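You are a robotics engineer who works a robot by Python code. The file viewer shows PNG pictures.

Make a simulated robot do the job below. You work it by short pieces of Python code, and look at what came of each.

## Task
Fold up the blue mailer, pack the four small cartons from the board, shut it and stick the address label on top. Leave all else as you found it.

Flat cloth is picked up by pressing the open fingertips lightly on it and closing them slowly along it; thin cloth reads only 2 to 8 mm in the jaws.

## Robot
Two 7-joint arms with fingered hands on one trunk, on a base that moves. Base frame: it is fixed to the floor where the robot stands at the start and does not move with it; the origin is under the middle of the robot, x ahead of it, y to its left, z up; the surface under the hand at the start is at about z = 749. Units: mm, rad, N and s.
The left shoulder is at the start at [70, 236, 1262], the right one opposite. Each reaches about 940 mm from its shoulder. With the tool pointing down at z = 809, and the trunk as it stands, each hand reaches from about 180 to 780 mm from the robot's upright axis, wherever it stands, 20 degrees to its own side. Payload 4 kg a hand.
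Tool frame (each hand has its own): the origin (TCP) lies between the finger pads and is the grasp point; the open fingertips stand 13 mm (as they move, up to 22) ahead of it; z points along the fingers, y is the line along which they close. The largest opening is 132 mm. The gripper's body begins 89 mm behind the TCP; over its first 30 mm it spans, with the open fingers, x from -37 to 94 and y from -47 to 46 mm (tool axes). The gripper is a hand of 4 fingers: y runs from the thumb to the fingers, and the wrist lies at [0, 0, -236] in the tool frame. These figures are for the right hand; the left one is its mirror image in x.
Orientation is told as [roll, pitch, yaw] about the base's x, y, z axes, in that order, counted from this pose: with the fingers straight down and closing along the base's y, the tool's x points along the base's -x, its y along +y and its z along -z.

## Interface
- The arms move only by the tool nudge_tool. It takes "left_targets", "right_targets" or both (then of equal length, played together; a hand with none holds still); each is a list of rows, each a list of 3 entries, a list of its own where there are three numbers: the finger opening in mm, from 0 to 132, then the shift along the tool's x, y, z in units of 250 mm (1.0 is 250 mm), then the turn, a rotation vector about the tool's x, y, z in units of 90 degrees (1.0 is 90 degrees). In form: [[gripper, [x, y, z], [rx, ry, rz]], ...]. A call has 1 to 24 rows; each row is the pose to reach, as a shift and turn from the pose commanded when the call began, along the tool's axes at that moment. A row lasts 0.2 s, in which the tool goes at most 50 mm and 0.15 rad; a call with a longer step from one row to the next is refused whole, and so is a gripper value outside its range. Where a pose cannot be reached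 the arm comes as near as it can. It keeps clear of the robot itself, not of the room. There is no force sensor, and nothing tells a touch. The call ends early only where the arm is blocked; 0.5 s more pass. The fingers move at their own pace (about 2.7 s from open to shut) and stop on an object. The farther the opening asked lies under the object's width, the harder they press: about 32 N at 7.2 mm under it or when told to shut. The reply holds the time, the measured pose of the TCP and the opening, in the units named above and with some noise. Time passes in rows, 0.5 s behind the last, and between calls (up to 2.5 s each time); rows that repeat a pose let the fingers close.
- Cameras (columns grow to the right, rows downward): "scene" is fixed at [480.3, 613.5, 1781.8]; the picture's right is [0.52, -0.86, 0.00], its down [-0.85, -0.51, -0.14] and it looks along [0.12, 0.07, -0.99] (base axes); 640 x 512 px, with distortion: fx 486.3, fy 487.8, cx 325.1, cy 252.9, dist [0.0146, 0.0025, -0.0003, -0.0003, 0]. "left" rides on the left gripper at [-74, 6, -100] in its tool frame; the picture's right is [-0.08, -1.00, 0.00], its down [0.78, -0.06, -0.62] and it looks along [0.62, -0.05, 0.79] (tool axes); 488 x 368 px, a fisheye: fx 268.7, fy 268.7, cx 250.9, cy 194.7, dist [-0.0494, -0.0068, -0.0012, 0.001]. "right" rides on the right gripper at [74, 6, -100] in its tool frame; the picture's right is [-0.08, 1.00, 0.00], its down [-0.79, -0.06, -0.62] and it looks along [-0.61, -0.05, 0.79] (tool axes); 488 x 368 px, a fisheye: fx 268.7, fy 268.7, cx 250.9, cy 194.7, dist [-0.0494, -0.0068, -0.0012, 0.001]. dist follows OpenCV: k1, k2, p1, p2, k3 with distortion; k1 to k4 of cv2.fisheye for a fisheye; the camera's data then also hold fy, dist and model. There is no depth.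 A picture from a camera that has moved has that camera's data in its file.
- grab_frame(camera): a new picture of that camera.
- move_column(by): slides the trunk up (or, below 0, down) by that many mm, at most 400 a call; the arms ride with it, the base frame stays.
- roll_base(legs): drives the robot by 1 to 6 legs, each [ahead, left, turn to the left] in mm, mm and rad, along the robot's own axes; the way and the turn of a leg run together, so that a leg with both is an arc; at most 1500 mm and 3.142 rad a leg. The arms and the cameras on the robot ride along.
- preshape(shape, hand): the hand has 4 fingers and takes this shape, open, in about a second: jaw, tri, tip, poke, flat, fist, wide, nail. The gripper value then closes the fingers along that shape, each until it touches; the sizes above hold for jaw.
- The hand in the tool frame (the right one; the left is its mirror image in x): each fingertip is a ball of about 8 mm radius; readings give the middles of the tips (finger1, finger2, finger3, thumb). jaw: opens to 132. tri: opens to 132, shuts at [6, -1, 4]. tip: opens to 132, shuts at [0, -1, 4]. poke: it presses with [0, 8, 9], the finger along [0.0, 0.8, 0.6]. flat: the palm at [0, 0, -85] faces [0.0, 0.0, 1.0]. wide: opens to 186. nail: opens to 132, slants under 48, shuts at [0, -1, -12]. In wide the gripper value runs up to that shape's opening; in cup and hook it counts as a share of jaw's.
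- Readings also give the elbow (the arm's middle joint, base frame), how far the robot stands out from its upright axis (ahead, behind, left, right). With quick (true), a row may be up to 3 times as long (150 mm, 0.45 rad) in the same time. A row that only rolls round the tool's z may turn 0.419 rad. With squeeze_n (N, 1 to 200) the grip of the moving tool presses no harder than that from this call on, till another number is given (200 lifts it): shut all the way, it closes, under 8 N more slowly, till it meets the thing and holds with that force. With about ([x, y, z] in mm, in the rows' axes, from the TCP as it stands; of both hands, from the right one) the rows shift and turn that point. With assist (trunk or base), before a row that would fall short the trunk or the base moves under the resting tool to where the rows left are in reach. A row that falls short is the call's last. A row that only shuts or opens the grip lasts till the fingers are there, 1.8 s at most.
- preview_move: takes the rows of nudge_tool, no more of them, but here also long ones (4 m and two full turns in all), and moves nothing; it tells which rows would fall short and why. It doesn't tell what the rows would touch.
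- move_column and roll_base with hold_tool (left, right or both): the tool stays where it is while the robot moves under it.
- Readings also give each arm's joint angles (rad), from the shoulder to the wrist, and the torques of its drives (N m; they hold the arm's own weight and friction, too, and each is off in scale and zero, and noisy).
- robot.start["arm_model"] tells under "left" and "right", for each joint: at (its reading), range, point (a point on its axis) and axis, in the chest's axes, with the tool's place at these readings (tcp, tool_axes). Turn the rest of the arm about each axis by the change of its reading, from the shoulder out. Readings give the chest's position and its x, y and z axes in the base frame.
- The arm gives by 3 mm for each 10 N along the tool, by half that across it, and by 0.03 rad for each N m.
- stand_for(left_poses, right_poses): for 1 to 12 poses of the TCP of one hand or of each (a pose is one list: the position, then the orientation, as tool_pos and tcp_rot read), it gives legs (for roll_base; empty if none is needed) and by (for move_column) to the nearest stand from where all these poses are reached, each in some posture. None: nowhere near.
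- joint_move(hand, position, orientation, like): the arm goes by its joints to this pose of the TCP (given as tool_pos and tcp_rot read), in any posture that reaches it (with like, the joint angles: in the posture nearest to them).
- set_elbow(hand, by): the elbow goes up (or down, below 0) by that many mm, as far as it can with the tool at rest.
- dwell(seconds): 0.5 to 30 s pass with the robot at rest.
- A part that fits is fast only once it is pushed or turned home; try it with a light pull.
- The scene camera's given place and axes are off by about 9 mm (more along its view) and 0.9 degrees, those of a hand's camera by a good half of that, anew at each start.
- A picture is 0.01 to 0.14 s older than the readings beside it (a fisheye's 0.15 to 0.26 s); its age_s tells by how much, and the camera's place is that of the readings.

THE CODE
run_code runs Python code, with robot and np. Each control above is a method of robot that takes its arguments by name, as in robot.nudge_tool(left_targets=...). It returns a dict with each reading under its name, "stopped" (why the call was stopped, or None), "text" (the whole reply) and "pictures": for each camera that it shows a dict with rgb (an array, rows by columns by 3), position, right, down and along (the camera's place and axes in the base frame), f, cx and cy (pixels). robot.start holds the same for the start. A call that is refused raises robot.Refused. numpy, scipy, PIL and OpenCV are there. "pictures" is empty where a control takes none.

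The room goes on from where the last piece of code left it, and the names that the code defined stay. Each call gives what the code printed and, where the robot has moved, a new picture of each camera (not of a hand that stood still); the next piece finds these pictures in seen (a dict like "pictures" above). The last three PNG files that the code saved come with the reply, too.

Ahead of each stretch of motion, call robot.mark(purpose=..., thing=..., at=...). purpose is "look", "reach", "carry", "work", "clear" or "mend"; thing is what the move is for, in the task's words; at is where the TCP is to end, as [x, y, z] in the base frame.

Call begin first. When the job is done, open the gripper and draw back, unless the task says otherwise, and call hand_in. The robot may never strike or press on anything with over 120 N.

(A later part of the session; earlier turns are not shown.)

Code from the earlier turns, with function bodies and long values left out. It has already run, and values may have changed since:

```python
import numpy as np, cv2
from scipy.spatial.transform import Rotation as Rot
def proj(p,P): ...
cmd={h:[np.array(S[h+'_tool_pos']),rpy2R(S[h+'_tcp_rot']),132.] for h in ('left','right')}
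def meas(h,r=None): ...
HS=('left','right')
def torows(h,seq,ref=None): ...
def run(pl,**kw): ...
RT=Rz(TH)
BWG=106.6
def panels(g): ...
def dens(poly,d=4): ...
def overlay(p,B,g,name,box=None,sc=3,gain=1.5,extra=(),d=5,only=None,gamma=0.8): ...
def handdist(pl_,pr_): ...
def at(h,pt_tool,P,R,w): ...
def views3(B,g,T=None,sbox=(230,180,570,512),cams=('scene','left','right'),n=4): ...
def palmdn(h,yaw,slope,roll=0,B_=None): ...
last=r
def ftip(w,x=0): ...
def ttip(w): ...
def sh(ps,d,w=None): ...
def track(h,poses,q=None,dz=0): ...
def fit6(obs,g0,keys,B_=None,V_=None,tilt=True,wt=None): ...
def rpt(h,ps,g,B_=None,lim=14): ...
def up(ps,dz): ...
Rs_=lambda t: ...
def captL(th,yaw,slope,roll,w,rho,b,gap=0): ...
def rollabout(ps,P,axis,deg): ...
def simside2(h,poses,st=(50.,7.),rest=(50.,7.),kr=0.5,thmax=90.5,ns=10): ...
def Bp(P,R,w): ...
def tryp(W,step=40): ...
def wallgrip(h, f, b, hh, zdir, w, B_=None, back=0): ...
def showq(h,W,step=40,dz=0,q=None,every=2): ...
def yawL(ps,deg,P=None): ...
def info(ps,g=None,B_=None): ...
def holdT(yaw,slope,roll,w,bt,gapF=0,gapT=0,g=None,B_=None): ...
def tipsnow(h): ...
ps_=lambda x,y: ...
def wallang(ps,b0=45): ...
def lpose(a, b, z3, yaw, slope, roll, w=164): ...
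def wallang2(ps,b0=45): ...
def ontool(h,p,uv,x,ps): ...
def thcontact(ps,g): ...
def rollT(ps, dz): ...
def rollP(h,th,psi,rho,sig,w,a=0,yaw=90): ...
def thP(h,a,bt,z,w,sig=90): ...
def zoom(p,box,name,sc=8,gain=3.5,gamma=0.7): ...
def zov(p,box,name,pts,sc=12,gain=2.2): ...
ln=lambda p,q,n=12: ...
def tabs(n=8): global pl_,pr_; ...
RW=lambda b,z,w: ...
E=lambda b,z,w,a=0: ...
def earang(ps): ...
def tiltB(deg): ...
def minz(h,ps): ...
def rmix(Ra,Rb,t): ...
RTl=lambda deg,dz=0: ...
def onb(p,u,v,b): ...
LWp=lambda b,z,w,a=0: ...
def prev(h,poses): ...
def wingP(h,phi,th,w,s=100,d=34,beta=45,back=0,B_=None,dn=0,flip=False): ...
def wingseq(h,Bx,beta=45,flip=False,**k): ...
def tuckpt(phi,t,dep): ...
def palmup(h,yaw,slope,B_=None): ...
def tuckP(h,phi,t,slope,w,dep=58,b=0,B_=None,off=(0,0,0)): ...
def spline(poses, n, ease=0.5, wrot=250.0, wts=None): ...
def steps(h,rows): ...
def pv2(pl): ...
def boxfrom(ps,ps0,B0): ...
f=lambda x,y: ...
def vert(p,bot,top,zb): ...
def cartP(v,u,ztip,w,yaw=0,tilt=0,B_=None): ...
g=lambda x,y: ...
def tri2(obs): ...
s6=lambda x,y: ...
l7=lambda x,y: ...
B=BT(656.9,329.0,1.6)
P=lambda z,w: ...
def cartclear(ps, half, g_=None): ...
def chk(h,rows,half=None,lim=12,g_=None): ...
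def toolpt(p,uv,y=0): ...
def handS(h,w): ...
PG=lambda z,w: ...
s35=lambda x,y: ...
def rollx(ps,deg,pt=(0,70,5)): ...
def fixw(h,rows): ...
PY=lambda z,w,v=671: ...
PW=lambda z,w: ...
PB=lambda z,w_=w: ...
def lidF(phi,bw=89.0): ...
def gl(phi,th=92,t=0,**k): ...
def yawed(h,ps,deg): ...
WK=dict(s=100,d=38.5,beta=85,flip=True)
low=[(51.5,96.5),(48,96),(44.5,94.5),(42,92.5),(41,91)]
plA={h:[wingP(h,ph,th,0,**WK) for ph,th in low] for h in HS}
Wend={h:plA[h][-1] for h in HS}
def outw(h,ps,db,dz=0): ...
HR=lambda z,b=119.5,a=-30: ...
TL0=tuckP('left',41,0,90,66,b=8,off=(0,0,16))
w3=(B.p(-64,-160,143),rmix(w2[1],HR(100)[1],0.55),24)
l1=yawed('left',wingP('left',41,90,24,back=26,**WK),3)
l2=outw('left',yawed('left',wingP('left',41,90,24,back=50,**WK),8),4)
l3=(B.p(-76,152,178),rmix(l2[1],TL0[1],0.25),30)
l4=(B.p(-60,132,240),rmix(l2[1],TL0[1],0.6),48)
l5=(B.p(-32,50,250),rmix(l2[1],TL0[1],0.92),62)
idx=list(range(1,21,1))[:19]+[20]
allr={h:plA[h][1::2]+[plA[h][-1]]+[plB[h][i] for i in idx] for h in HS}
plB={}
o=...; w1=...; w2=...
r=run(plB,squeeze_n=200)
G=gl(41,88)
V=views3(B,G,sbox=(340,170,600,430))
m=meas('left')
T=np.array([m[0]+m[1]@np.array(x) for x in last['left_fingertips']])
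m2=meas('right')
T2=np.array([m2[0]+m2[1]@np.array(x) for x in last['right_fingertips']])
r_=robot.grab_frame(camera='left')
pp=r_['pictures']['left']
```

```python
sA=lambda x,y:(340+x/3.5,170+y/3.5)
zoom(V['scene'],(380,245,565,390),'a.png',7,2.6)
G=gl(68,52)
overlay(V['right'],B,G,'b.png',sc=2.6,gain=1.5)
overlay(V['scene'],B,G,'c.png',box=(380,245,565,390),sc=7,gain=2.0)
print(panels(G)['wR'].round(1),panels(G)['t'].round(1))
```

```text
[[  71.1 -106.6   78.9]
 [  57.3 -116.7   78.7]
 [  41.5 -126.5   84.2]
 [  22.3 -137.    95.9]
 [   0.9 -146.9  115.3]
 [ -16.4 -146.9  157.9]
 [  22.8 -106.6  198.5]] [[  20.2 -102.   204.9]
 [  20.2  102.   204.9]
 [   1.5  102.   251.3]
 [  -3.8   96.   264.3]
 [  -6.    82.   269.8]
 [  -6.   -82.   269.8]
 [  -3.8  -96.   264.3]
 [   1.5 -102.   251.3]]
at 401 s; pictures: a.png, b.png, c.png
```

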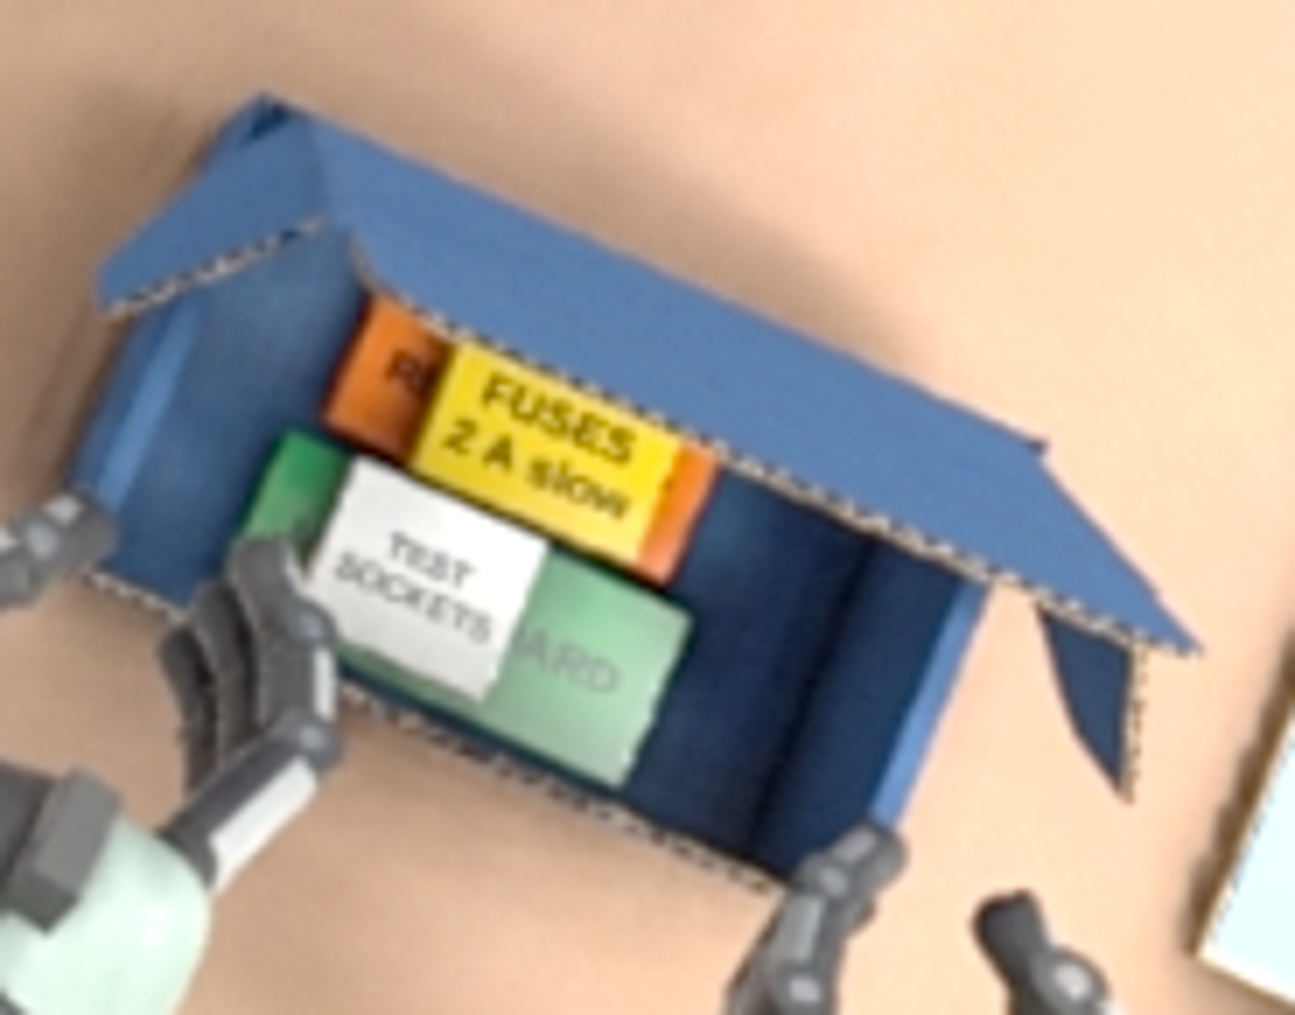

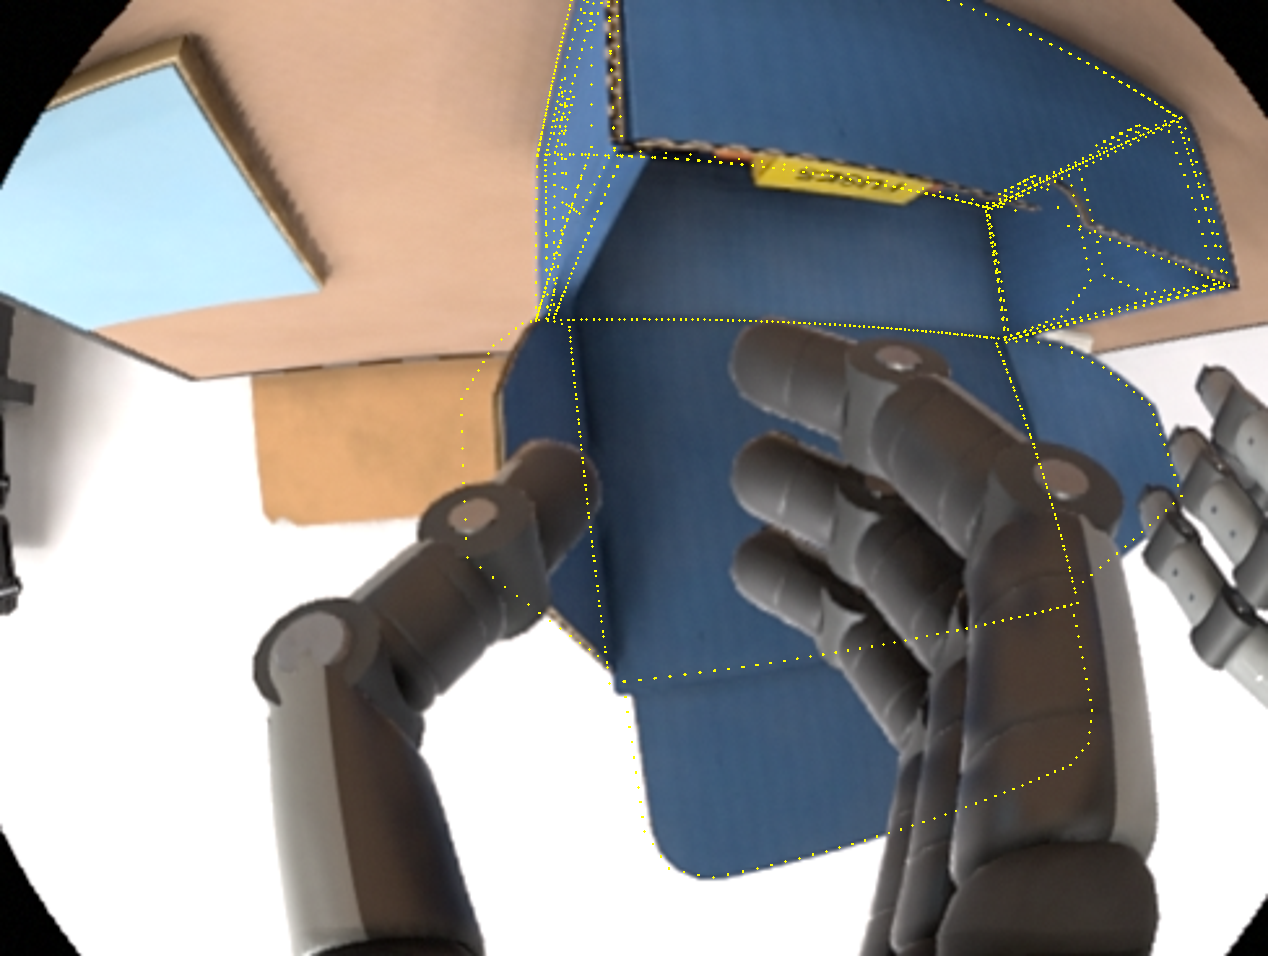

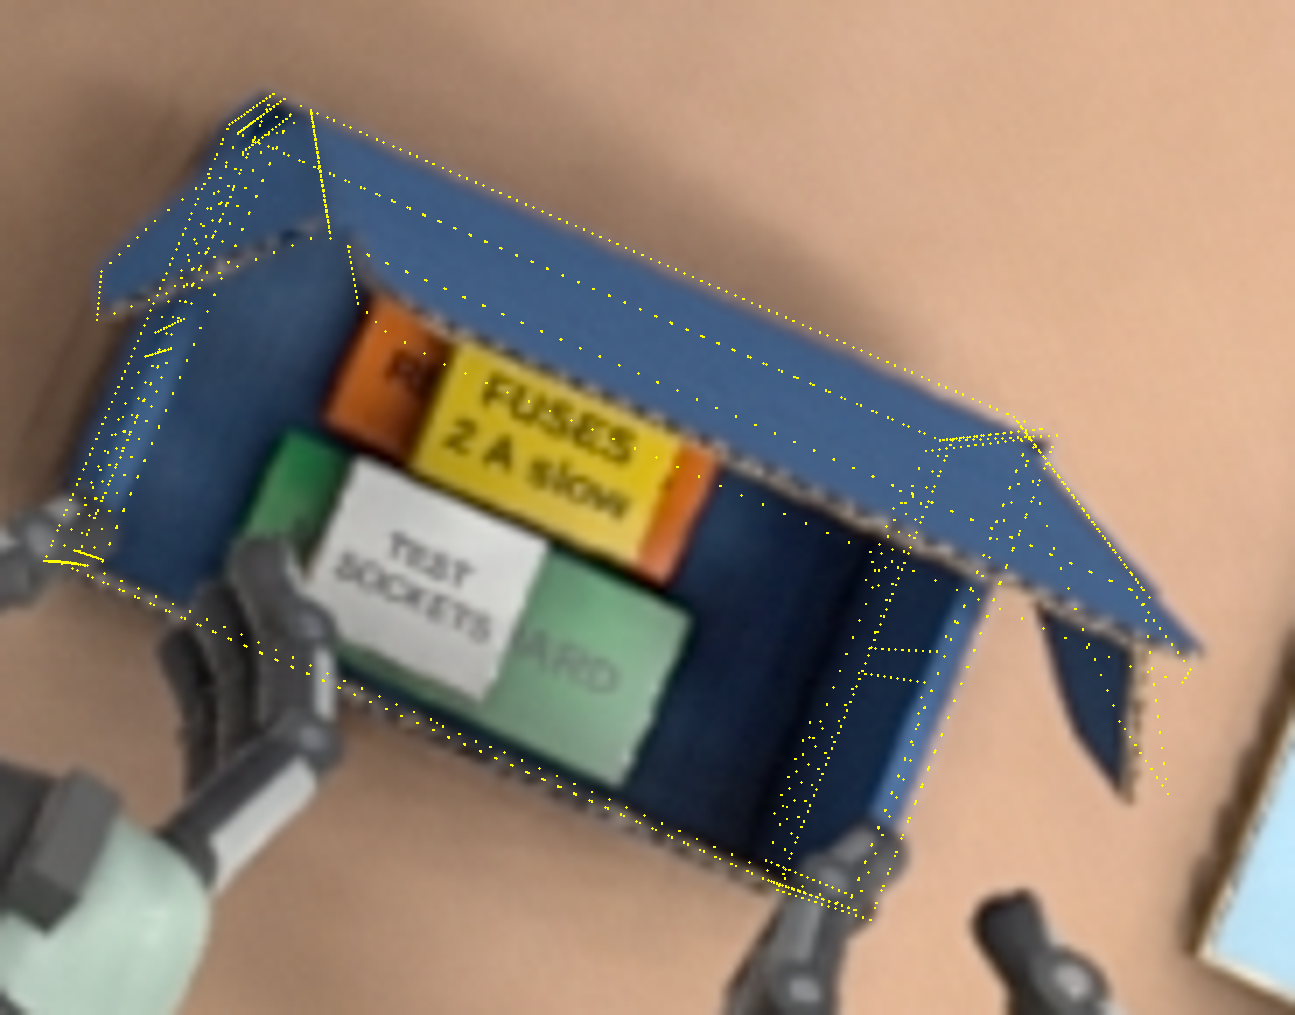

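```python
s7=lambda x,y:(380+x/7,245+y/7)
obs=[('scene','wL',5,s7(105,316)),('scene','wL',4,s7(98,270)),('scene','wL',6,s7(328,218)),('scene','wR',5,s7(1126,798)),('scene','oL',2,s7(270,96)),('scene','oR',2,s7(1046,444)),('scene','t',6,s7(1198,651)),
('right','oR',3,g(611,148)),('right','oL',3,g(1235,286)),('right','l',3,g(619,690)),('right','wR',4,g(498,398)),('right','wL',4,g(1155,408)),('right','oR',2,g(540,320))]
g_,Bn=fit6(obs,G,['l','wL','wR'],tilt=False)
def tabl(Bn): return (Bn.o@RT).round(1),np.degrees(np.arctan2((RT.T@Bn.R)[1,0],(RT.T@Bn.R)[0,0])).round(2)
print(tabl(Bn))
# lowest lid angle at which the wing's rim clears the wall top
for th in (55,60,65,70,75,80,83,85,87):
    for ph in np.arange(85,40,-0.5):
        pts=dens(panels(gl(ph,th))['wL'],1); m=(pts[:,1]>110.05-1.35)&(pts[:,1]<119.6+1.35)&(pts[:,0]<68.5)
        if m.any() and pts[m,2].min()<77.2: break
    print(th,ph,end=' | ')
```

```text
{'b': 89.0, 'f': 89.5, 'efR': 89, 'ebR': 89, 'efL': 90, 'ebL': 90, 'l': 20.2, 'oR': 89, 'sR': 92, 'iR': 88, 'wL': 54.9, 'oL': 90, 'sL': 90, 'iL': 90, 'wR': 60.7, 't': 0} shift [-2.8  1.8  0. ] rot [-0.    0.   -0.42] 
res [-1.7 -0.3  0.5  1.2  0.  -2.4 -0.7 -1.6 -2.  -0.3 -0.4 -0.5 -2.9  0.3 -2.  -4.  -0.6 -0.6 -2.6 -1.5 -0.6  0.1 -1.8  0.4 -0.5 -1.3]
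(array([654. , 330.8, 749.3]), np.float64(1.18))
55 63.0 | 60 64.0 | 65 65.0 | 70 66.0 | 75 66.5 | 80 66.5 | 83 66.5 | 85 62.5 | 87 57.0 |
at 401 s; pictures: none, as the robot has not moved
```

```python
B=Bn; G=dict(gl(70.8,55),wR=60.7)
def cornerR(h,phi,sl=25,gam=30):
    sg=1 if h=='left' else -1; Hh,S,N=lidF(phi); I_=np.array([0,-sg,0.]); c,s_=np.cos(np.radians(gam)),np.sin(np.radians(gam))
    I2=I_*c-S*s_; z=I2*np.cos(np.radians(sl))+N*np.sin(np.radians(sl)); y=I2*np.sin(np.radians(sl))-N*np.cos(np.radians(sl))
    return B.R@np.c_[np.cross(y,z),y,z]
def wingpt(h,phi,th,s,d,off=0):
    sg=1 if h=='left' else -1; Hh,S,N=lidF(phi); t=np.radians(th); bb=np.array([0,sg,0.])
    D=bb*np.cos(t)+N*np.sin(t); Nw=bb*np.sin(t)-N*np.cos(t); return Hh+bb*BWG+s*S+d*D+(9.3+off)*Nw
def cornerP(h,phi,th,w=44,s=100,d=45,off=0,sl=25,gam=30,phiR=None):
    return at(h,ttip(w),B.p(wingpt(h,phi,th,s,d,off)),cornerR(h,phi if phiR is None else phiR,sl,gam),w)
def jsteps(h,rows):
    T=track(h,rows); Q=np.array([last[h+'_joint angles']]+[q for q,e,S in T]); dq=np.abs(np.diff(Q,axis=0)).max(1)
    for i,(q,e,S) in enumerate(T): print(i,q.round(2),'e%.3f'%e,'dq%.2f'%dq[i],'elb',S[3].round())
CS=[(71,55,14),(71,55,0),(71,75,0),(71,95,0),(60,95,0),(50,95,0),(41,93,0)]
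for h in HS:
    for ph,th,off in CS:
        ps=cornerP(h,ph,th,off=off); print(h,ph,th,B.inv(ps[0]).round(),rpt(h,ps,gl(ph,th),lim=12))
    print(B.inv(ps[0]-236*ps[1][:,2]).round())
for h in HS:
    sg=1 if h=='left' else -1; c0=tuple(cmd[h]); e=cornerP(h,71,55,off=14)
    way=[c0,(B.p(-70,150*sg,160),rmix(c0[1],e[1],0.3),32),(B.p(-25,185*sg,185),rmix(c0[1],e[1],0.75),44),e]
    rows=spline(way,18,ease=0.2); print(h); jsteps(h,rows+[cornerP(h,ph,th,off=off) for ph,th,off in CS[1:]])
    print(prev(h,rows+[cornerP(h,ph,th,off=off) for ph,th,off in CS[1:]])[:200])
```

```text
left 71 55 [ 48. 143. 168.] 
left 71 55 [ 41. 131. 165.] thtip/wL:0
left 71 75 [ 32. 119. 162.] thtip/wL:0 f2tip/l:5
left 71 95 [ 27. 103. 161.] thtip/wL:-0 f2tip/l:1
left 60 95 [ 12. 103. 151.] thtip/wL:-0 f1tip/l:1
left 50 95 [ -0. 103. 139.] thtip/wL:-0 f1tip/l:1
left 41 93 [ -9. 105. 127.] thtip/wL:0 f3tip/l:1
[-24. 290. 272.]
right 71 55 [  48. -143.  168.] 
right 71 55 [  41. -131.  165.] thtip/wR:-0
right 71 75 [  32. -119.  162.] thtip/wR:0 f2tip/l:5
right 71 95 [  27. -103.  161.] thtip/wR:-0 f2tip/l:1
right 60 95 [  12. -103.  151.] thtip/wR:-0 f3tip/l:1
right 50 95 [  -0. -103.  139.] thtip/wR:-0 f3tip/l:1
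right 41 93 [  -9. -105.  127.] thtip/wR:0 f1tip/l:1
[ -24. -290.  272.]
left
0 [ 0.73  1.12 -1.58  2.36  0.33 -1.12 -0.31] e0.000 dq0.52 elb [ 283.  790. 1141.]
1 [ 0.77  1.15 -1.38  2.37 -0.34 -1.09  0.3 ] e0.000 dq0.67 elb [ 285.  795. 1156.]
2 [ 0.82  1.14 -1.27  2.36 -0.76 -0.98  0.71] e0.000 dq0.42 elb [ 297.  793. 1162.]
3 [ 0.88  1.13 -1.22  2.33 -0.96 -0.85  0.94] e0.000 dq0.23 elb [ 304.  792. 1170.]
4 [ 0.92  1.14 -1.19  2.3  -1.07 -0.7   1.07] e0.000 dq0.15 elb [ 308.  793. 1178.]
5 [ 0.96  1.14 -1.16  2.25 -1.13 -0.55  1.16] e0.000 dq0.15 elb [ 310.  795. 1186.]
6 [ 0.98  1.15 -1.14  2.19 -1.18 -0.4   1.22] e0.000 dq0.15 elb [ 311.  795. 1191.]
7 [ 1.01  1.14 -1.11  2.11 -1.22 -0.25  1.26] e0.000 dq0.15 elb [ 314.  795. 1195.]
8 [ 1.03  1.13 -1.1   2.01 -1.26 -0.12  1.28] e0.000 dq0.14 elb [ 320.  793. 1197.]
9 [ 1.06  1.1  -1.09  1.9  -1.3   0.01  1.3 ] e0.000 dq0.12 elb [ 328.  788. 1197.]
10 [ 1.08  1.07 -1.08  1.77 -1.35  0.12  1.3 ] e0.000 dq0.13 elb [ 340.  782. 1196.]
11 [ 1.1   1.02 -1.09  1.63 -1.4   0.22  1.29] e0.000 dq0.14 elb [ 353.  773. 1194.]
12 [ 1.14  0.97 -1.12  1.49 -1.45  0.31  1.28] e0.000 dq0.15 elb [ 369.  762. 1194.]
13 [ 1.22  0.92 -1.24  1.34 -1.45  0.44  1.28] e0.000 dq0.15 elb [ 387.  749. 1202.]
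14 [ 1.29  0.84 -1.38  1.16 -1.45  0.58  1.26] e0.000 dq0.18 elb [ 411.  729. 1210.]
15 [ 1.37  0.72 -1.55  0.95 -1.45  0.77  1.22] e0.000 dq0.21 elb [ 441.  697. 1218.]
16 [ 1.44  0.53 -1.86  0.67 -1.44  1.09  1.15] e0.000 dq0.33 elb [ 475.  643. 1224.]
17 [ 1.44  0.36 -2.25  0.46 -1.26  1.53  1.26] e0.000 dq0.44 elb [ 494.  592. 1212.]
18 [ 1.43  0.36 -2.17  0.46 -1.39  1.46  1.17] e0.000 dq0.12 elb [ 494.  589. 1208.]
19 [ 1.39  0.44 -1.89  0.57 -1.45  1.19  1.18] e0.000 dq0.28 elb [ 485.  613. 1207.]
20 [ 1.35  0.49 -1.69  0.67 -1.45  1.01  1.25] e0.000 dq0.20 elb [ 477.  630. 1200.]
21 [ 1.09  0.72 -1.18  1.08 -1.36  0.58  1.34] e0.000 dq0.51 elb [ 418.  700. 1157.]
22 [ 0.94  0.85 -1.07  1.33 -1.19  0.47  1.35] e0.000 dq0.25 elb [ 376.  733. 1139.]
23 [ 0.82  0.93 -1.01  1.49 -1.03  0.4   1.31] e0.000 dq0.16 elb [ 343.  754. 1130.]
every row is in reach
right
0 [ 1.88  0.04 -2.55  2.24 -0.64 -1.13  1.71] e0.000 dq0.31 elb [ 510.   24. 1355.]
1 [ 1.92  0.13 -2.55  2.26 -0.53 -1.02  1.63] e0.000 dq0.11 elb [ 506.   -5. 1369.]
2 [ 1.96  0.2  -2.55  2.27 -0.46 -0.9   1.61] e0.000 dq0.12 elb [ 499.  -31. 1381.]
3 [ 2.    0.27 -2.55  2.26 -0.42 -0.77  1.62] e0.000 dq0.13 elb [ 491.  -54. 1391.]
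4 [ 2.03  0.34 -2.54  2.25 -0.4  -0.62  1.63] e0.000 dq0.14 elb [ 482.  -77. 1398.]
5 [ 2.05  0.4  -2.54  2.22 -0.39 -0.48  1.66] e0.000 dq0.15 elb [ 474.  -97. 1403.]
6 [ 2.07  0.46 -2.54  2.19 -0.38 -0.32  1.7 ] e0.000 dq0.15 elb [ 465. -116. 1405.]
7 [ 2.08  0.51 -2.54  2.14 -0.37 -0.17  1.74] e0.000 dq0.16 elb [ 457. -132. 1404.]
8 [ 2.08  0.55 -2.53  2.07 -0.36 -0.01  1.78] e0.000 dq0.16 elb [ 451. -145. 1401.]
9 [ 2.07  0.58 -2.52  2.   -0.36  0.15  1.82] e0.000 dq0.15 elb [ 448. -155. 1395.]
10 [ 2.04  0.61 -2.51  1.91 -0.35  0.29  1.87] e0.000 dq0.15 elb [ 447. -162. 1386.]
11 [ 2.    0.62 -2.49  1.82 -0.34  0.43  1.93] e0.000 dq0.14 elb [ 449. -166. 1375.]
12 [ 1.95  0.63 -2.47  1.72 -0.33  0.57  1.99] e0.000 dq0.13 elb [ 452. -168. 1361.]
13 [ 1.89  0.63 -2.43  1.62 -0.31  0.69  2.05] e0.000 dq0.12 elb [ 459. -166. 1344.]
14 [ 1.81  0.6  -2.38  1.5  -0.29  0.8   2.13] e0.000 dq0.12 elb [ 468. -158. 1324.]
15 [ 1.72  0.57 -2.33  1.36 -0.28  0.91  2.2 ] e0.000 dq0.13 elb [ 477. -146. 1300.]
16 [ 1.64  0.52 -2.27  1.22 -0.26  1.01  2.28] e0.000 dq0.14 elb [ 486. -130. 1275.]
17 [ 1.55  0.47 -2.21  1.07 -0.25  1.11  2.35] e0.000 dq0.15 elb [ 493. -112. 1249.]
18 [ 1.55  0.47 -2.2   1.11 -0.25  1.07  2.35] e0.000 dq0.04 elb [ 493. -113. 1249.]
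19 [ 1.54  0.47 -2.18  1.15 -0.25  1.02  2.36] e0.000 dq0.05 elb [ 493. -113. 1248.]
20 [ 1.54  0.46 -2.17  1.17 -0.25  0.99  2.37] e0.000 dq0.03 elb [ 494. -109. 1247.]
21 [ 1.57  0.55 -2.2   1.39 -0.19  0.75  2.26] e0.000 dq0.24 elb [ 482. -139. 1257.]
22 [ 1.58  0.61 -2.24  1.53 -0.13  0.55  2.13] e0.000 dq0.20 elb [ 471. -158. 1259.]
23 [ 1.58  0.66 -2.27  1.63 -0.06  0.39  2.  ] e0.000 dq0.16 elb [ 462. -172. 1256.]
every row is in reach
at 401 s; pictures: scene
```

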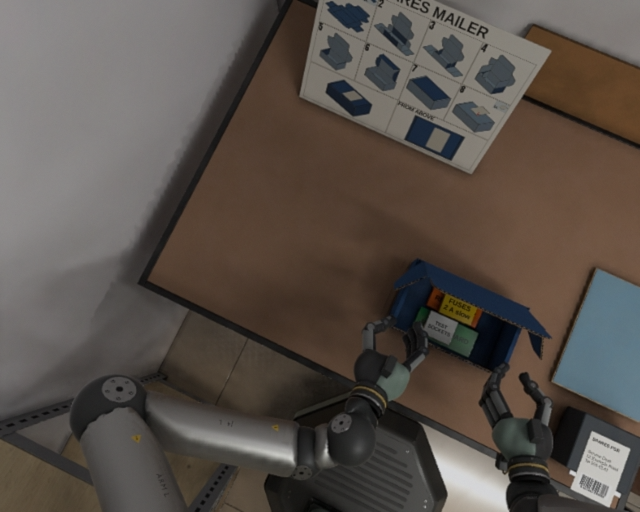

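```python
from scipy.optimize import brentq
LC=lambda ph,th,off=0,w=60:cornerP('left',ph,th,w=w,off=off,sl=20,gam=42,phiR=41+0.45*(ph-41))
RC=lambda ph,th,off=0,w=44:cornerP('right',ph,th,w=w,off=off)
def lidgap(ps,phi):
    Hh,S,N=lidF(phi); return min(-(B.inv(ps[0]+ps[1]@np.array(ftip(ps[2],x)))-Hh)@N for x in (-23,0,23))-9.3
YAW=25; WT=76; BT_=38
def thumbT(phi,t,dep,slope,w=WT,off=(0,0,0)): return at('left',ttip(w),B.p(tuckpt(phi,t,dep)+[0,BT_,0]+np.array(off)),palmdn('left',YAW,slope),w)
def thumbS(phi,t,dep,gap=0,smax=82):
    f_=lambda sl:lidgap(thumbT(phi,t,dep,sl),phi)-gap
    sl=smax if f_(smax)>0 else brentq(f_,20,smax); return thumbT(phi,t,dep,sl),sl
TS=[(41,0,63),(41,15,62.5),(41,30,62),(41,45,61),(41,60,60),(40,75,58),(38,88,56),(35.5,99,54),(33,108,52),(31,113,50),(28,111,46),(24,105,40)]
TR=[]
for ph,t,dep in TS:
    ps,sl=thumbS(ph,t,dep); TR.append(ps); tip=tuckpt(ph,t,70)
    print(ph,t,'slope %.0f'%sl,'gap %.0f'%lidgap(ps,ph),'rim',panels(gl(ph,88,t))['t'][4].round(1),rpt('left',ps,gl(ph,88,t),lim=9),handdist(ps,RC(41,88)))
for ph,th,off in CS: print(ph,th,rpt('left',LC(ph,th,off),gl(ph,th),lim=14))
c0=tuple(cmd['left']); e=LC(71,55,14)
way=[c0,(B.p(-78,146,165),rmix(c0[1],e[1],0.3),36),(B.p(-25,183,190),rmix(c0[1],e[1],0.75),54),e]
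rowsL=spline(way,18,ease=0.2); T0=thumbT(41,0,63,82,off=(0,0,14))
mv=spline([LC(41,88,3),(B.p(-22,132,175),rmix(LC(41,88)[1],T0[1],0.15),62),(B.p(-35,100,242),rmix(LC(41,88)[1],T0[1],0.6),70),T0],10)
jsteps('left',rowsL+[LC(*x) for x in CS[1:]]+mv+TR)
```

```text
41 0 slope 82 gap 58 rim [-85.6  82.  213.1] thtip/t:-0 ('f1tip', 'f1', 73)
41 15 slope 82 gap 42 rim [-95.6  82.  197.9] thtip/t:-0 ('f1tip', 'f1', 68)
41 30 slope 82 gap 26 rim [-101.4   82.   180.5] thtip/t:-0 ('f1tip', 'f1', 61)
41 45 slope 82 gap 12 rim [-102.6   82.   162.3] thtip/t:-0 ('f1tip', 'f1tip', 54)
41 60 slope 82 gap 2 rim [-98.9  82.  144.4] thtip/t:0 f1tip/l:2 ('f1tip', 'f1tip', 48)
40 75 slope 77 gap -0 rim [-91.7  82.  125.2] f1tip/l:-0 thtip/t:0 ('f1tip', 'f1tip', 47)
38 88 slope 73 gap 0 rim [-82.4  82.  107.9] f1tip/l:0 thtip/t:-0 ('f1', 'f1tip', 46)
35.5 99 slope 72 gap -0 rim [-72.2  82.   94. ] f1tip/l:-0 thtip/t:-0 ('f1', 'f1tip', 44)
33 108 slope 73 gap 0 rim [-62.5  82.   84. ] f1tip/l:0 thtip/t:0 ('f1', 'f1tip', 44)
31 113 slope 74 gap -0 rim [-56.7  82.   78.2] f1tip/l:-0 thtip/t:0 ('f1', 'f1tip', 45)
28 111 slope 74 gap -0 rim [-59.1  82.   71.7] f1tip/l:-0 thtip/t:-0 ('f1', 'f1tip', 44)
24 105 slope 75 gap 0 rim [-65.8  82.   63.3] f1tip/l:0 thtip/t:-0 ('f1', 'f1tip', 43)
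71 55 thtip/wL:14
71 55 thtip/wL:0
71 75 thtip/wL:0
71 95 thtip/wL:-0
60 95 thtip/wL:-0
50 95 thtip/wL:-0
41 93 thtip/wL:0
0 [ 0.72  1.11 -1.63  2.36  0.51 -1.1  -0.46] e0.000 dq0.36 elb [ 283.  787. 1135.]
1 [ 0.75  1.17 -1.5   2.39  0.03 -1.1   0.01] e0.000 dq0.48 elb [ 277.  798. 1156.]
2 [ 0.8   1.19 -1.39  2.39 -0.41 -1.05  0.45] e0.000 dq0.44 elb [ 280.  801. 1168.]
3 [ 0.85  1.19 -1.32  2.39 -0.67 -0.96  0.75] e0.000 dq0.30 elb [ 285.  802. 1176.]
4 [ 0.89  1.21 -1.28  2.38 -0.82 -0.84  0.94] e0.000 dq0.19 elb [ 287.  804. 1185.]
5 [ 0.93  1.22 -1.25  2.36 -0.9  -0.72  1.07] e0.000 dq0.13 elb [ 286.  807. 1194.]
6 [ 0.96  1.24 -1.23  2.32 -0.95 -0.59  1.17] e0.000 dq0.13 elb [ 284.  809. 1201.]
7 [ 0.98  1.26 -1.2   2.27 -0.98 -0.46  1.24] e0.000 dq0.13 elb [ 282.  812. 1208.]
8 [ 1.    1.26 -1.18  2.21 -1.   -0.33  1.3 ] e0.000 dq0.13 elb [ 281.  813. 1212.]
9 [ 1.02  1.26 -1.16  2.14 -1.02 -0.21  1.35] e0.000 dq0.12 elb [ 283.  812. 1214.]
10 [ 1.03  1.25 -1.15  2.06 -1.05 -0.1   1.39] e0.000 dq0.11 elb [ 288.  811. 1214.]
11 [ 1.04  1.22 -1.14  1.97 -1.07  0.    1.42] e0.000 dq0.10 elb [ 295.  808. 1212.]
12 [ 1.05  1.19 -1.13  1.88 -1.09  0.09  1.46] e0.000 dq0.09 elb [ 304.  803. 1209.]
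13 [ 1.06  1.15 -1.13  1.79 -1.11  0.17  1.49] e0.000 dq0.09 elb [ 315.  797. 1204.]
14 [ 1.07  1.09 -1.13  1.68 -1.13  0.23  1.52] e0.000 dq0.11 elb [ 331.  787. 1197.]
15 [ 1.08  1.03 -1.13  1.56 -1.15  0.29  1.54] e0.000 dq0.12 elb [ 350.  774. 1190.]
16 [ 1.1   0.95 -1.14  1.44 -1.17  0.35  1.55] e0.000 dq0.12 elb [ 369.  758. 1184.]
17 [ 1.12  0.88 -1.15  1.31 -1.18  0.4   1.56] e0.000 dq0.13 elb [ 388.  741. 1179.]
18 [ 1.09  0.89 -1.13  1.37 -1.16  0.37  1.6 ] e0.000 dq0.06 elb [ 384.  743. 1174.]
19 [ 1.06  0.9  -1.12  1.43 -1.14  0.34  1.64] e0.000 dq0.06 elb [ 379.  745. 1170.]
20 [ 1.05  0.89 -1.11  1.47 -1.12  0.32  1.67] e0.000 dq0.04 elb [ 379.  743. 1165.]
21 [ 0.95  0.96 -1.09  1.6  -1.    0.26  1.66] e0.000 dq0.13 elb [ 353.  760. 1157.]
22 [ 0.87  1.01 -1.08  1.68 -0.89  0.21  1.62] e0.000 dq0.11 elb [ 332.  771. 1152.]
23 [ 0.8   1.05 -1.08  1.73 -0.79  0.17  1.56] e0.000 dq0.10 elb [ 316.  778. 1147.]
24 [ 0.82  1.09 -1.07  1.77 -0.82  0.17  1.59] e0.000 dq0.04 elb [ 308.  786. 1159.]
25 [ 0.85  1.13 -1.06  1.83 -0.88  0.14  1.63] e0.000 dq0.06 elb [ 304.  793. 1171.]
26 [ 0.9   1.14 -1.04  1.89 -0.96  0.09  1.7 ] e0.000 dq0.08 elb [ 306.  795. 1181.]
27 [ 1.01  1.1  -1.04  1.95 -1.12  0.02  1.83] e0.000 dq0.16 elb [ 325.  789. 1191.]
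28 [ 1.12  1.02 -1.04  1.99 -1.3  -0.05  1.98] e0.000 dq0.18 elb [ 355.  773. 1200.]
29 [ 1.23  0.91 -1.09  1.99 -1.45 -0.1   2.12] e0.000 dq0.14 elb [ 389.  750. 1209.]
30 [ 1.42  0.83 -1.32  1.98 -1.44 -0.09  2.25] e0.000 dq0.23 elb [ 419.  727. 1244.]
31 [ 1.55  0.71 -1.47  1.94 -1.45 -0.07  2.36] e0.000 dq0.15 elb [ 448.  695. 1272.]
32 [ 1.64  0.59 -1.58  1.88 -1.45 -0.04  2.44] e0.000 dq0.12 elb [ 470.  659. 1294.]
33 [ 1.69  0.49 -1.64  1.83 -1.45 -0.01  2.48] e0.000 dq0.10 elb [ 483.  630. 1309.]
34 [ 1.66  0.49 -1.66  1.83 -1.43 -0.04  2.48] e0.000 dq0.03 elb [ 484.  630. 1302.]
35 [ 1.64  0.5  -1.66  1.86 -1.41 -0.07  2.5 ] e0.000 dq0.04 elb [ 484.  632. 1294.]
36 [ 1.62  0.51 -1.68  1.88 -1.4  -0.1   2.52] e0.000 dq0.03 elb [ 483.  634. 1286.]
37 [ 1.59  0.51 -1.7   1.88 -1.37 -0.13  2.51] e0.000 dq0.03 elb [ 484.  633. 1277.]
38 [ 1.57  0.5  -1.71  1.86 -1.35 -0.16  2.49] e0.000 dq0.03 elb [ 484.  632. 1268.]
39 [ 1.53  0.55 -1.73  1.92 -1.27 -0.27  2.48] e0.000 dq0.12 elb [ 477.  647. 1257.]
40 [ 1.5   0.58 -1.74  1.94 -1.21 -0.36  2.45] e0.000 dq0.08 elb [ 471.  656. 1247.]
41 [ 1.48  0.58 -1.76  1.91 -1.17 -0.39  2.42] e0.000 dq0.04 elb [ 470.  657. 1240.]
42 [ 1.47  0.57 -1.76  1.87 -1.15 -0.38  2.38] e0.000 dq0.04 elb [ 472.  653. 1236.]
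43 [ 1.46  0.55 -1.77  1.83 -1.15 -0.36  2.37] e0.000 dq0.03 elb [ 474.  648. 1234.]
44 [ 1.46  0.55 -1.77  1.83 -1.16 -0.36  2.37] e0.000 dq0.01 elb [ 475.  647. 1233.]
45 [ 1.45  0.54 -1.77  1.82 -1.17 -0.35  2.38] e0.000 dq0.01 elb [ 476.  644. 1232.]
at 401 s; pictures: none, as the robot has not moved
```

```python
pl={}
c0=tuple(cmd['left']); e=LC(71,55,11)
pl['left']=fixw('left',spline([c0,(B.p(-78,148,168),rmix(c0[1],e[1],0.3),36),(B.p(-28,186,192),rmix(c0[1],e[1],0.75),54),e],17,ease=0.35))
c0=tuple(cmd['right']); e=RC(71,60.7,11)
pl['right']=fixw('right',spline([c0,(B.p(-72,-152,165),rmix(c0[1],e[1],0.3),32),(B.p(-22,-184,184),rmix(c0[1],e[1],0.75),44),e],17,ease=0.2))
for h in HS: chk(h,pl[h],lim=25)
ok=pv2(pl)
```

```text
13 [ -2. 175. 189.] f1tip/wL:23 None
14 [ 17. 164. 186.] f1tip/l:18 f1tip/wL:18 f1tip/t:22 None
15 [ 35. 153. 183.] thtip/wL:14 f1tip/l:24 None
16 [ 52. 142. 179.] thtip/wL:11 None
5 [ -71. -155.  167.] f3tip/wR:24 None
6 [ -68. -161.  171.] f3tip/wR:22 None
7 [ -63. -167.  174.] f3tip/wR:20 None
8 [ -55. -172.  178.] f3tip/wR:22 None
13 [  -3. -176.  181.] f1tip/wR:20 None
14 [  12. -165.  177.] f1tip/wR:14 f1tip/l:20 None
15 [  28. -151.  171.] f1tip/l:11 f1tip/wR:11 f1tip/t:23 None
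16 [  43. -138.  166.] thtip/wR:11 f1tip/l:18 None
17 rows {'left': (np.float64(21.9), 0.129), 'right': (np.float64(21.2), 0.142)} every row is in reach
at 401 s; pictures: scene
```

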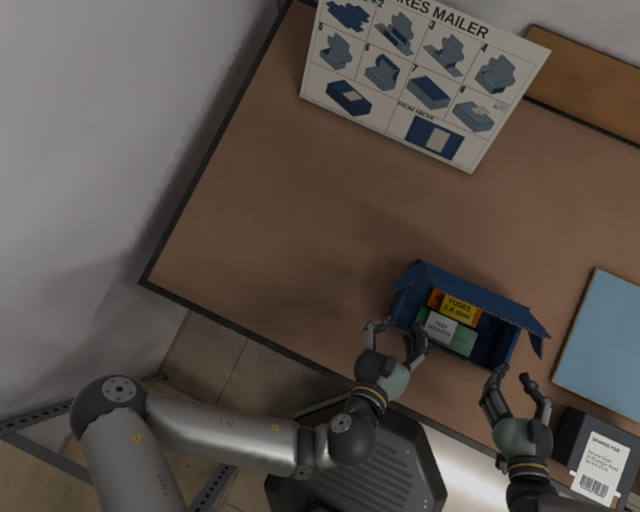

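```python
assert ok
robot.mark(purpose='mend',thing='wings of the lid (sprang out; take them again from outside)',at=[float(x) for x in pl['right'][-1][0]])
r=run(pl)
V=views3(B,G,sbox=(340,170,620,430))
```

```text
t 405.1 stopped None
  >> left joints allow a turn about the tool's z of: [5.236, -1.571]
  >> right joints allow a turn about the tool's z of: [1.571, -5.76]
  left pos [658.6 534.1 928.7] err [ 1.6 -0.9  0.1] rot err [ 0.001 -0.003 -0.001] w 59.0 elbow [ 315.  776. 1179.] q [ 1.11  0.9  -1.14  1.37 -1.16  0.39  1.59]
  right pos [680.1 257.7 914.2] err [ 0.9  1.4 -1.2] rot err [-0.004  0.001  0.002] w 43.2 elbow [ 502.  -71. 1228.] q [ 1.46  0.49 -1.93  1.05 -0.71  1.02  2.01]
at 405 s; pictures: scene, right, left, a.png, b.png, c.png
```

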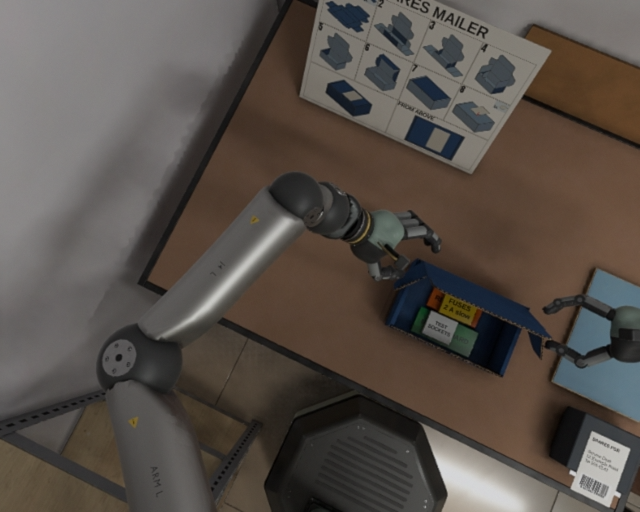

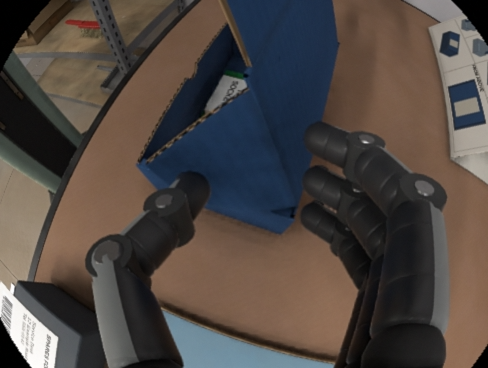

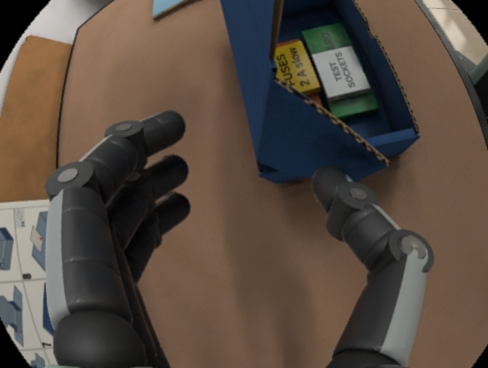

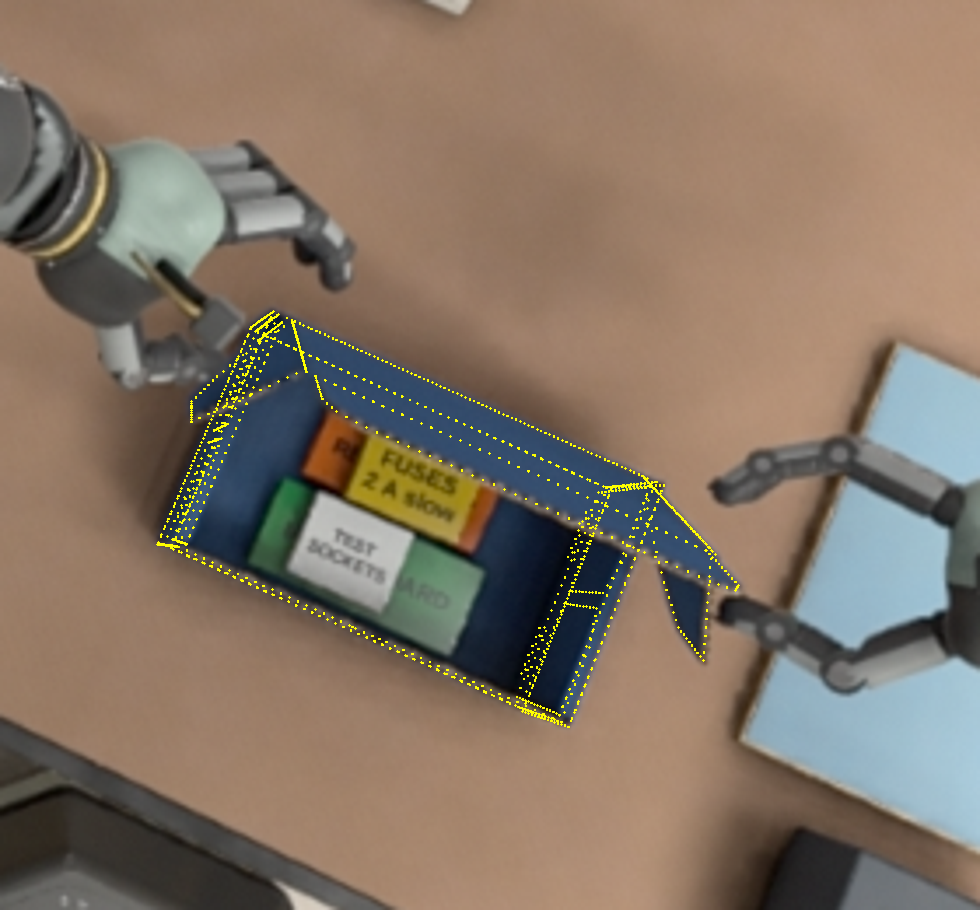

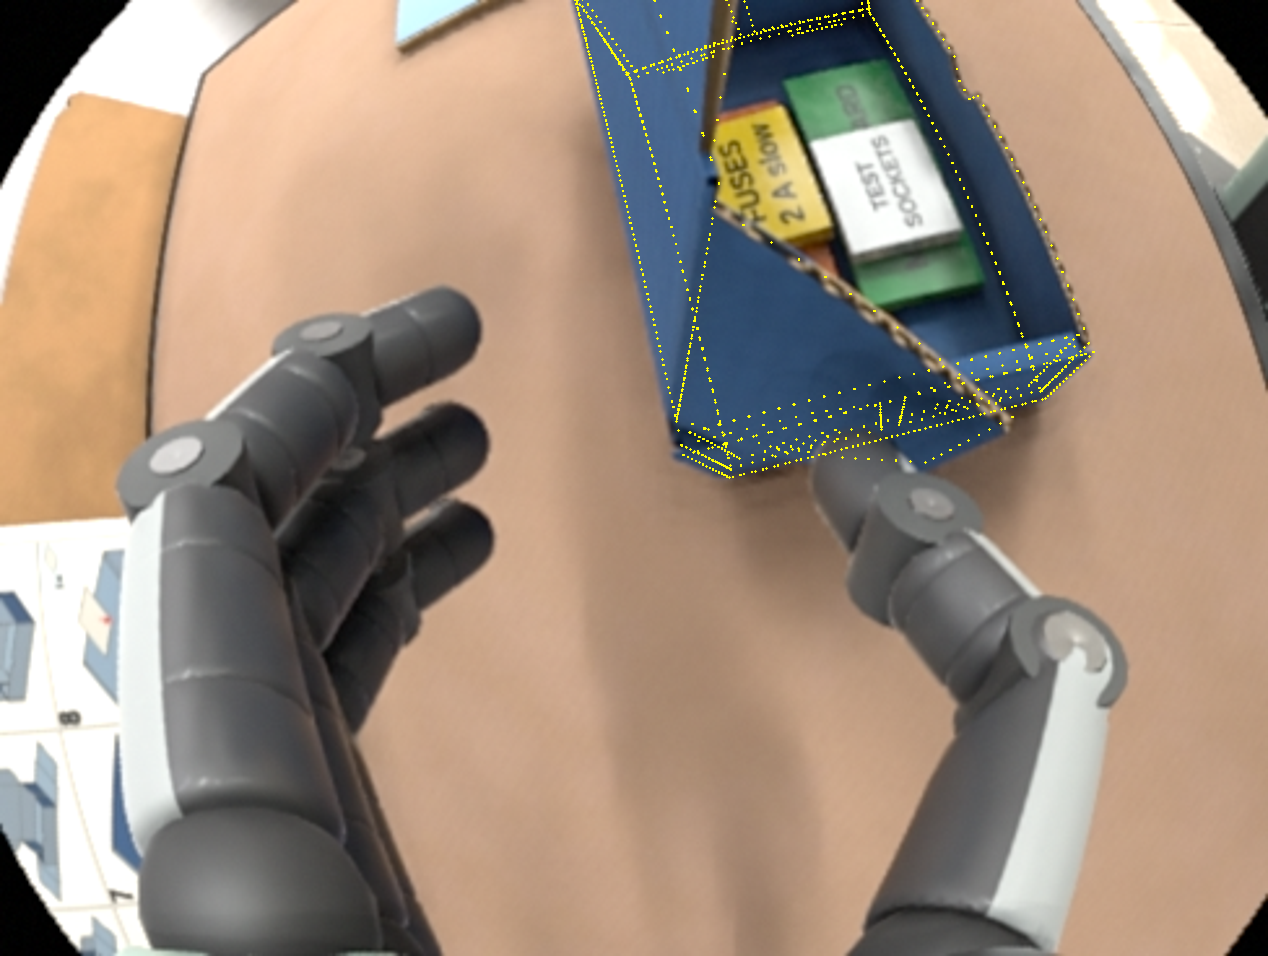

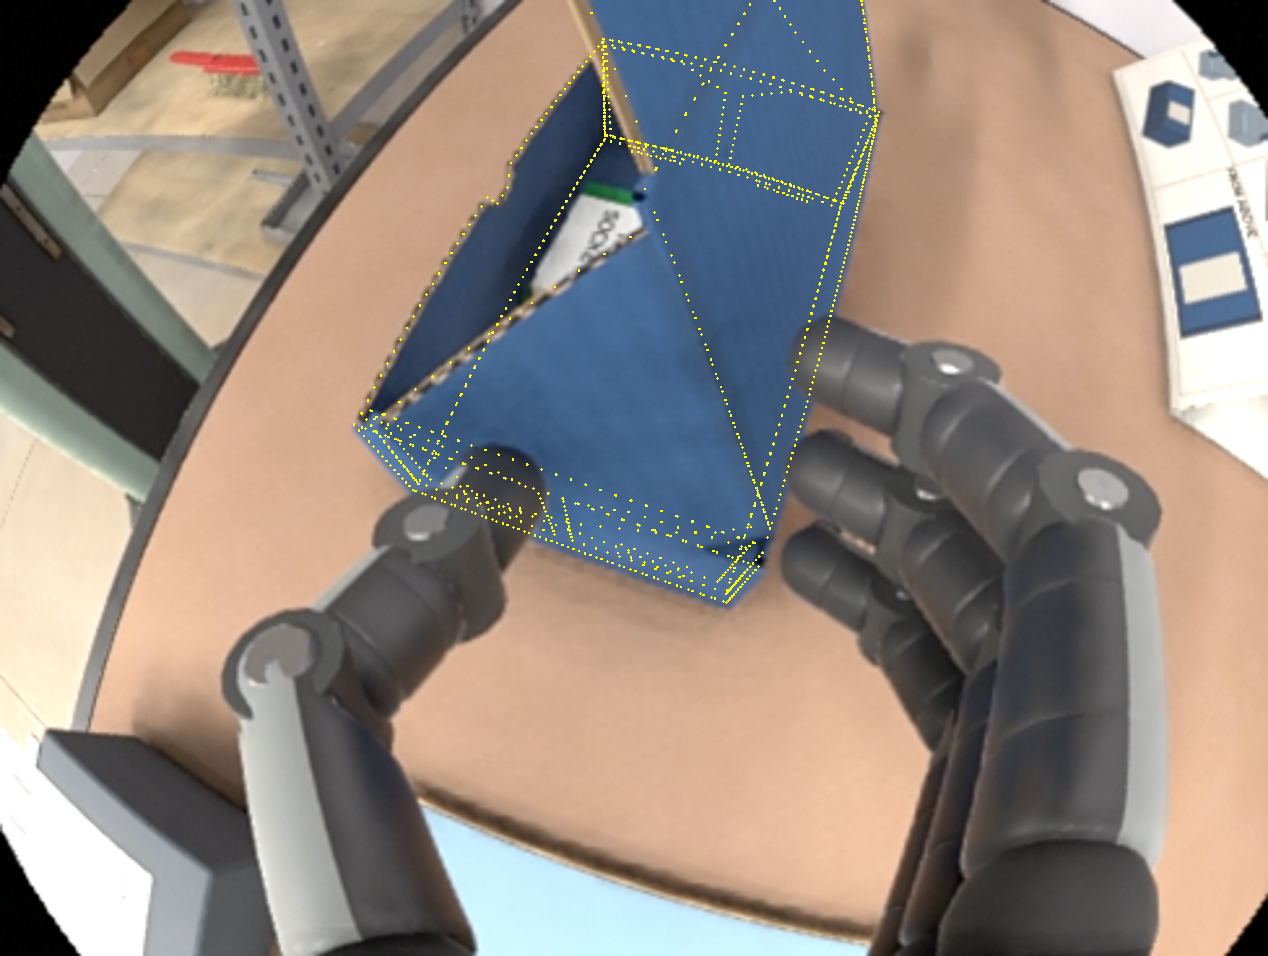

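```python
LC=lambda ph,th,off=0,w=60,d=43:cornerP('left',ph,th,w=w,off=off,sl=20,gam=42,phiR=41+0.45*(ph-41),d=d)
RC=lambda ph,th,off=0,w=44,d=43:cornerP('right',ph,th,w=w,off=off,d=d)
ks=[0,0.14,0.34,0.56,0.78,0.93,1]
pl={'left':[LC(71,55,4,d=49)]+[LC(71,55+41*k,d=50-7*k) for k in ks],'right':[RC(71,60.7,4,d=48)]+[RC(71,60.7+35.3*k,d=49-6*k) for k in ks]}
assert pv2(pl)
robot.mark(purpose='work',thing='both wings of the lid (press in)',at=[float(x) for x in pl['right'][-1][0]])
r=run(pl)
G=gl(71,96)
V=views3(B,G,sbox=(340,170,620,430))
```

```text
8 rows {'left': (np.float64(8.1), 0.0), 'right': (np.float64(7.6), 0.0)} every row is in reach
t 407.2 stopped None
  >> left joints allow a turn about the tool's z of: [5.236, -1.396]
  >> right joints allow a turn about the tool's z of: [1.396, -5.76]
  left pos [644.2 495.7 921.9] err [ 0.4  0.1 -0.7] rot err [ 0.003  0.    -0.004] w 59.6 elbow [ 309.  777. 1164.] q [ 1.05  0.9  -1.11  1.5  -1.12  0.31  1.69]
  right pos [663.7 290.7 910.8] err [1.9 1.2 0.1] rot err [-0.005 -0.     0.004] w 44.8 elbow [ 502.  -70. 1220.] q [ 1.46  0.48 -1.92  1.14 -0.65  0.93  2.1 ]
at 407 s; pictures: scene, right, left, a.png, b.png, c.png
```

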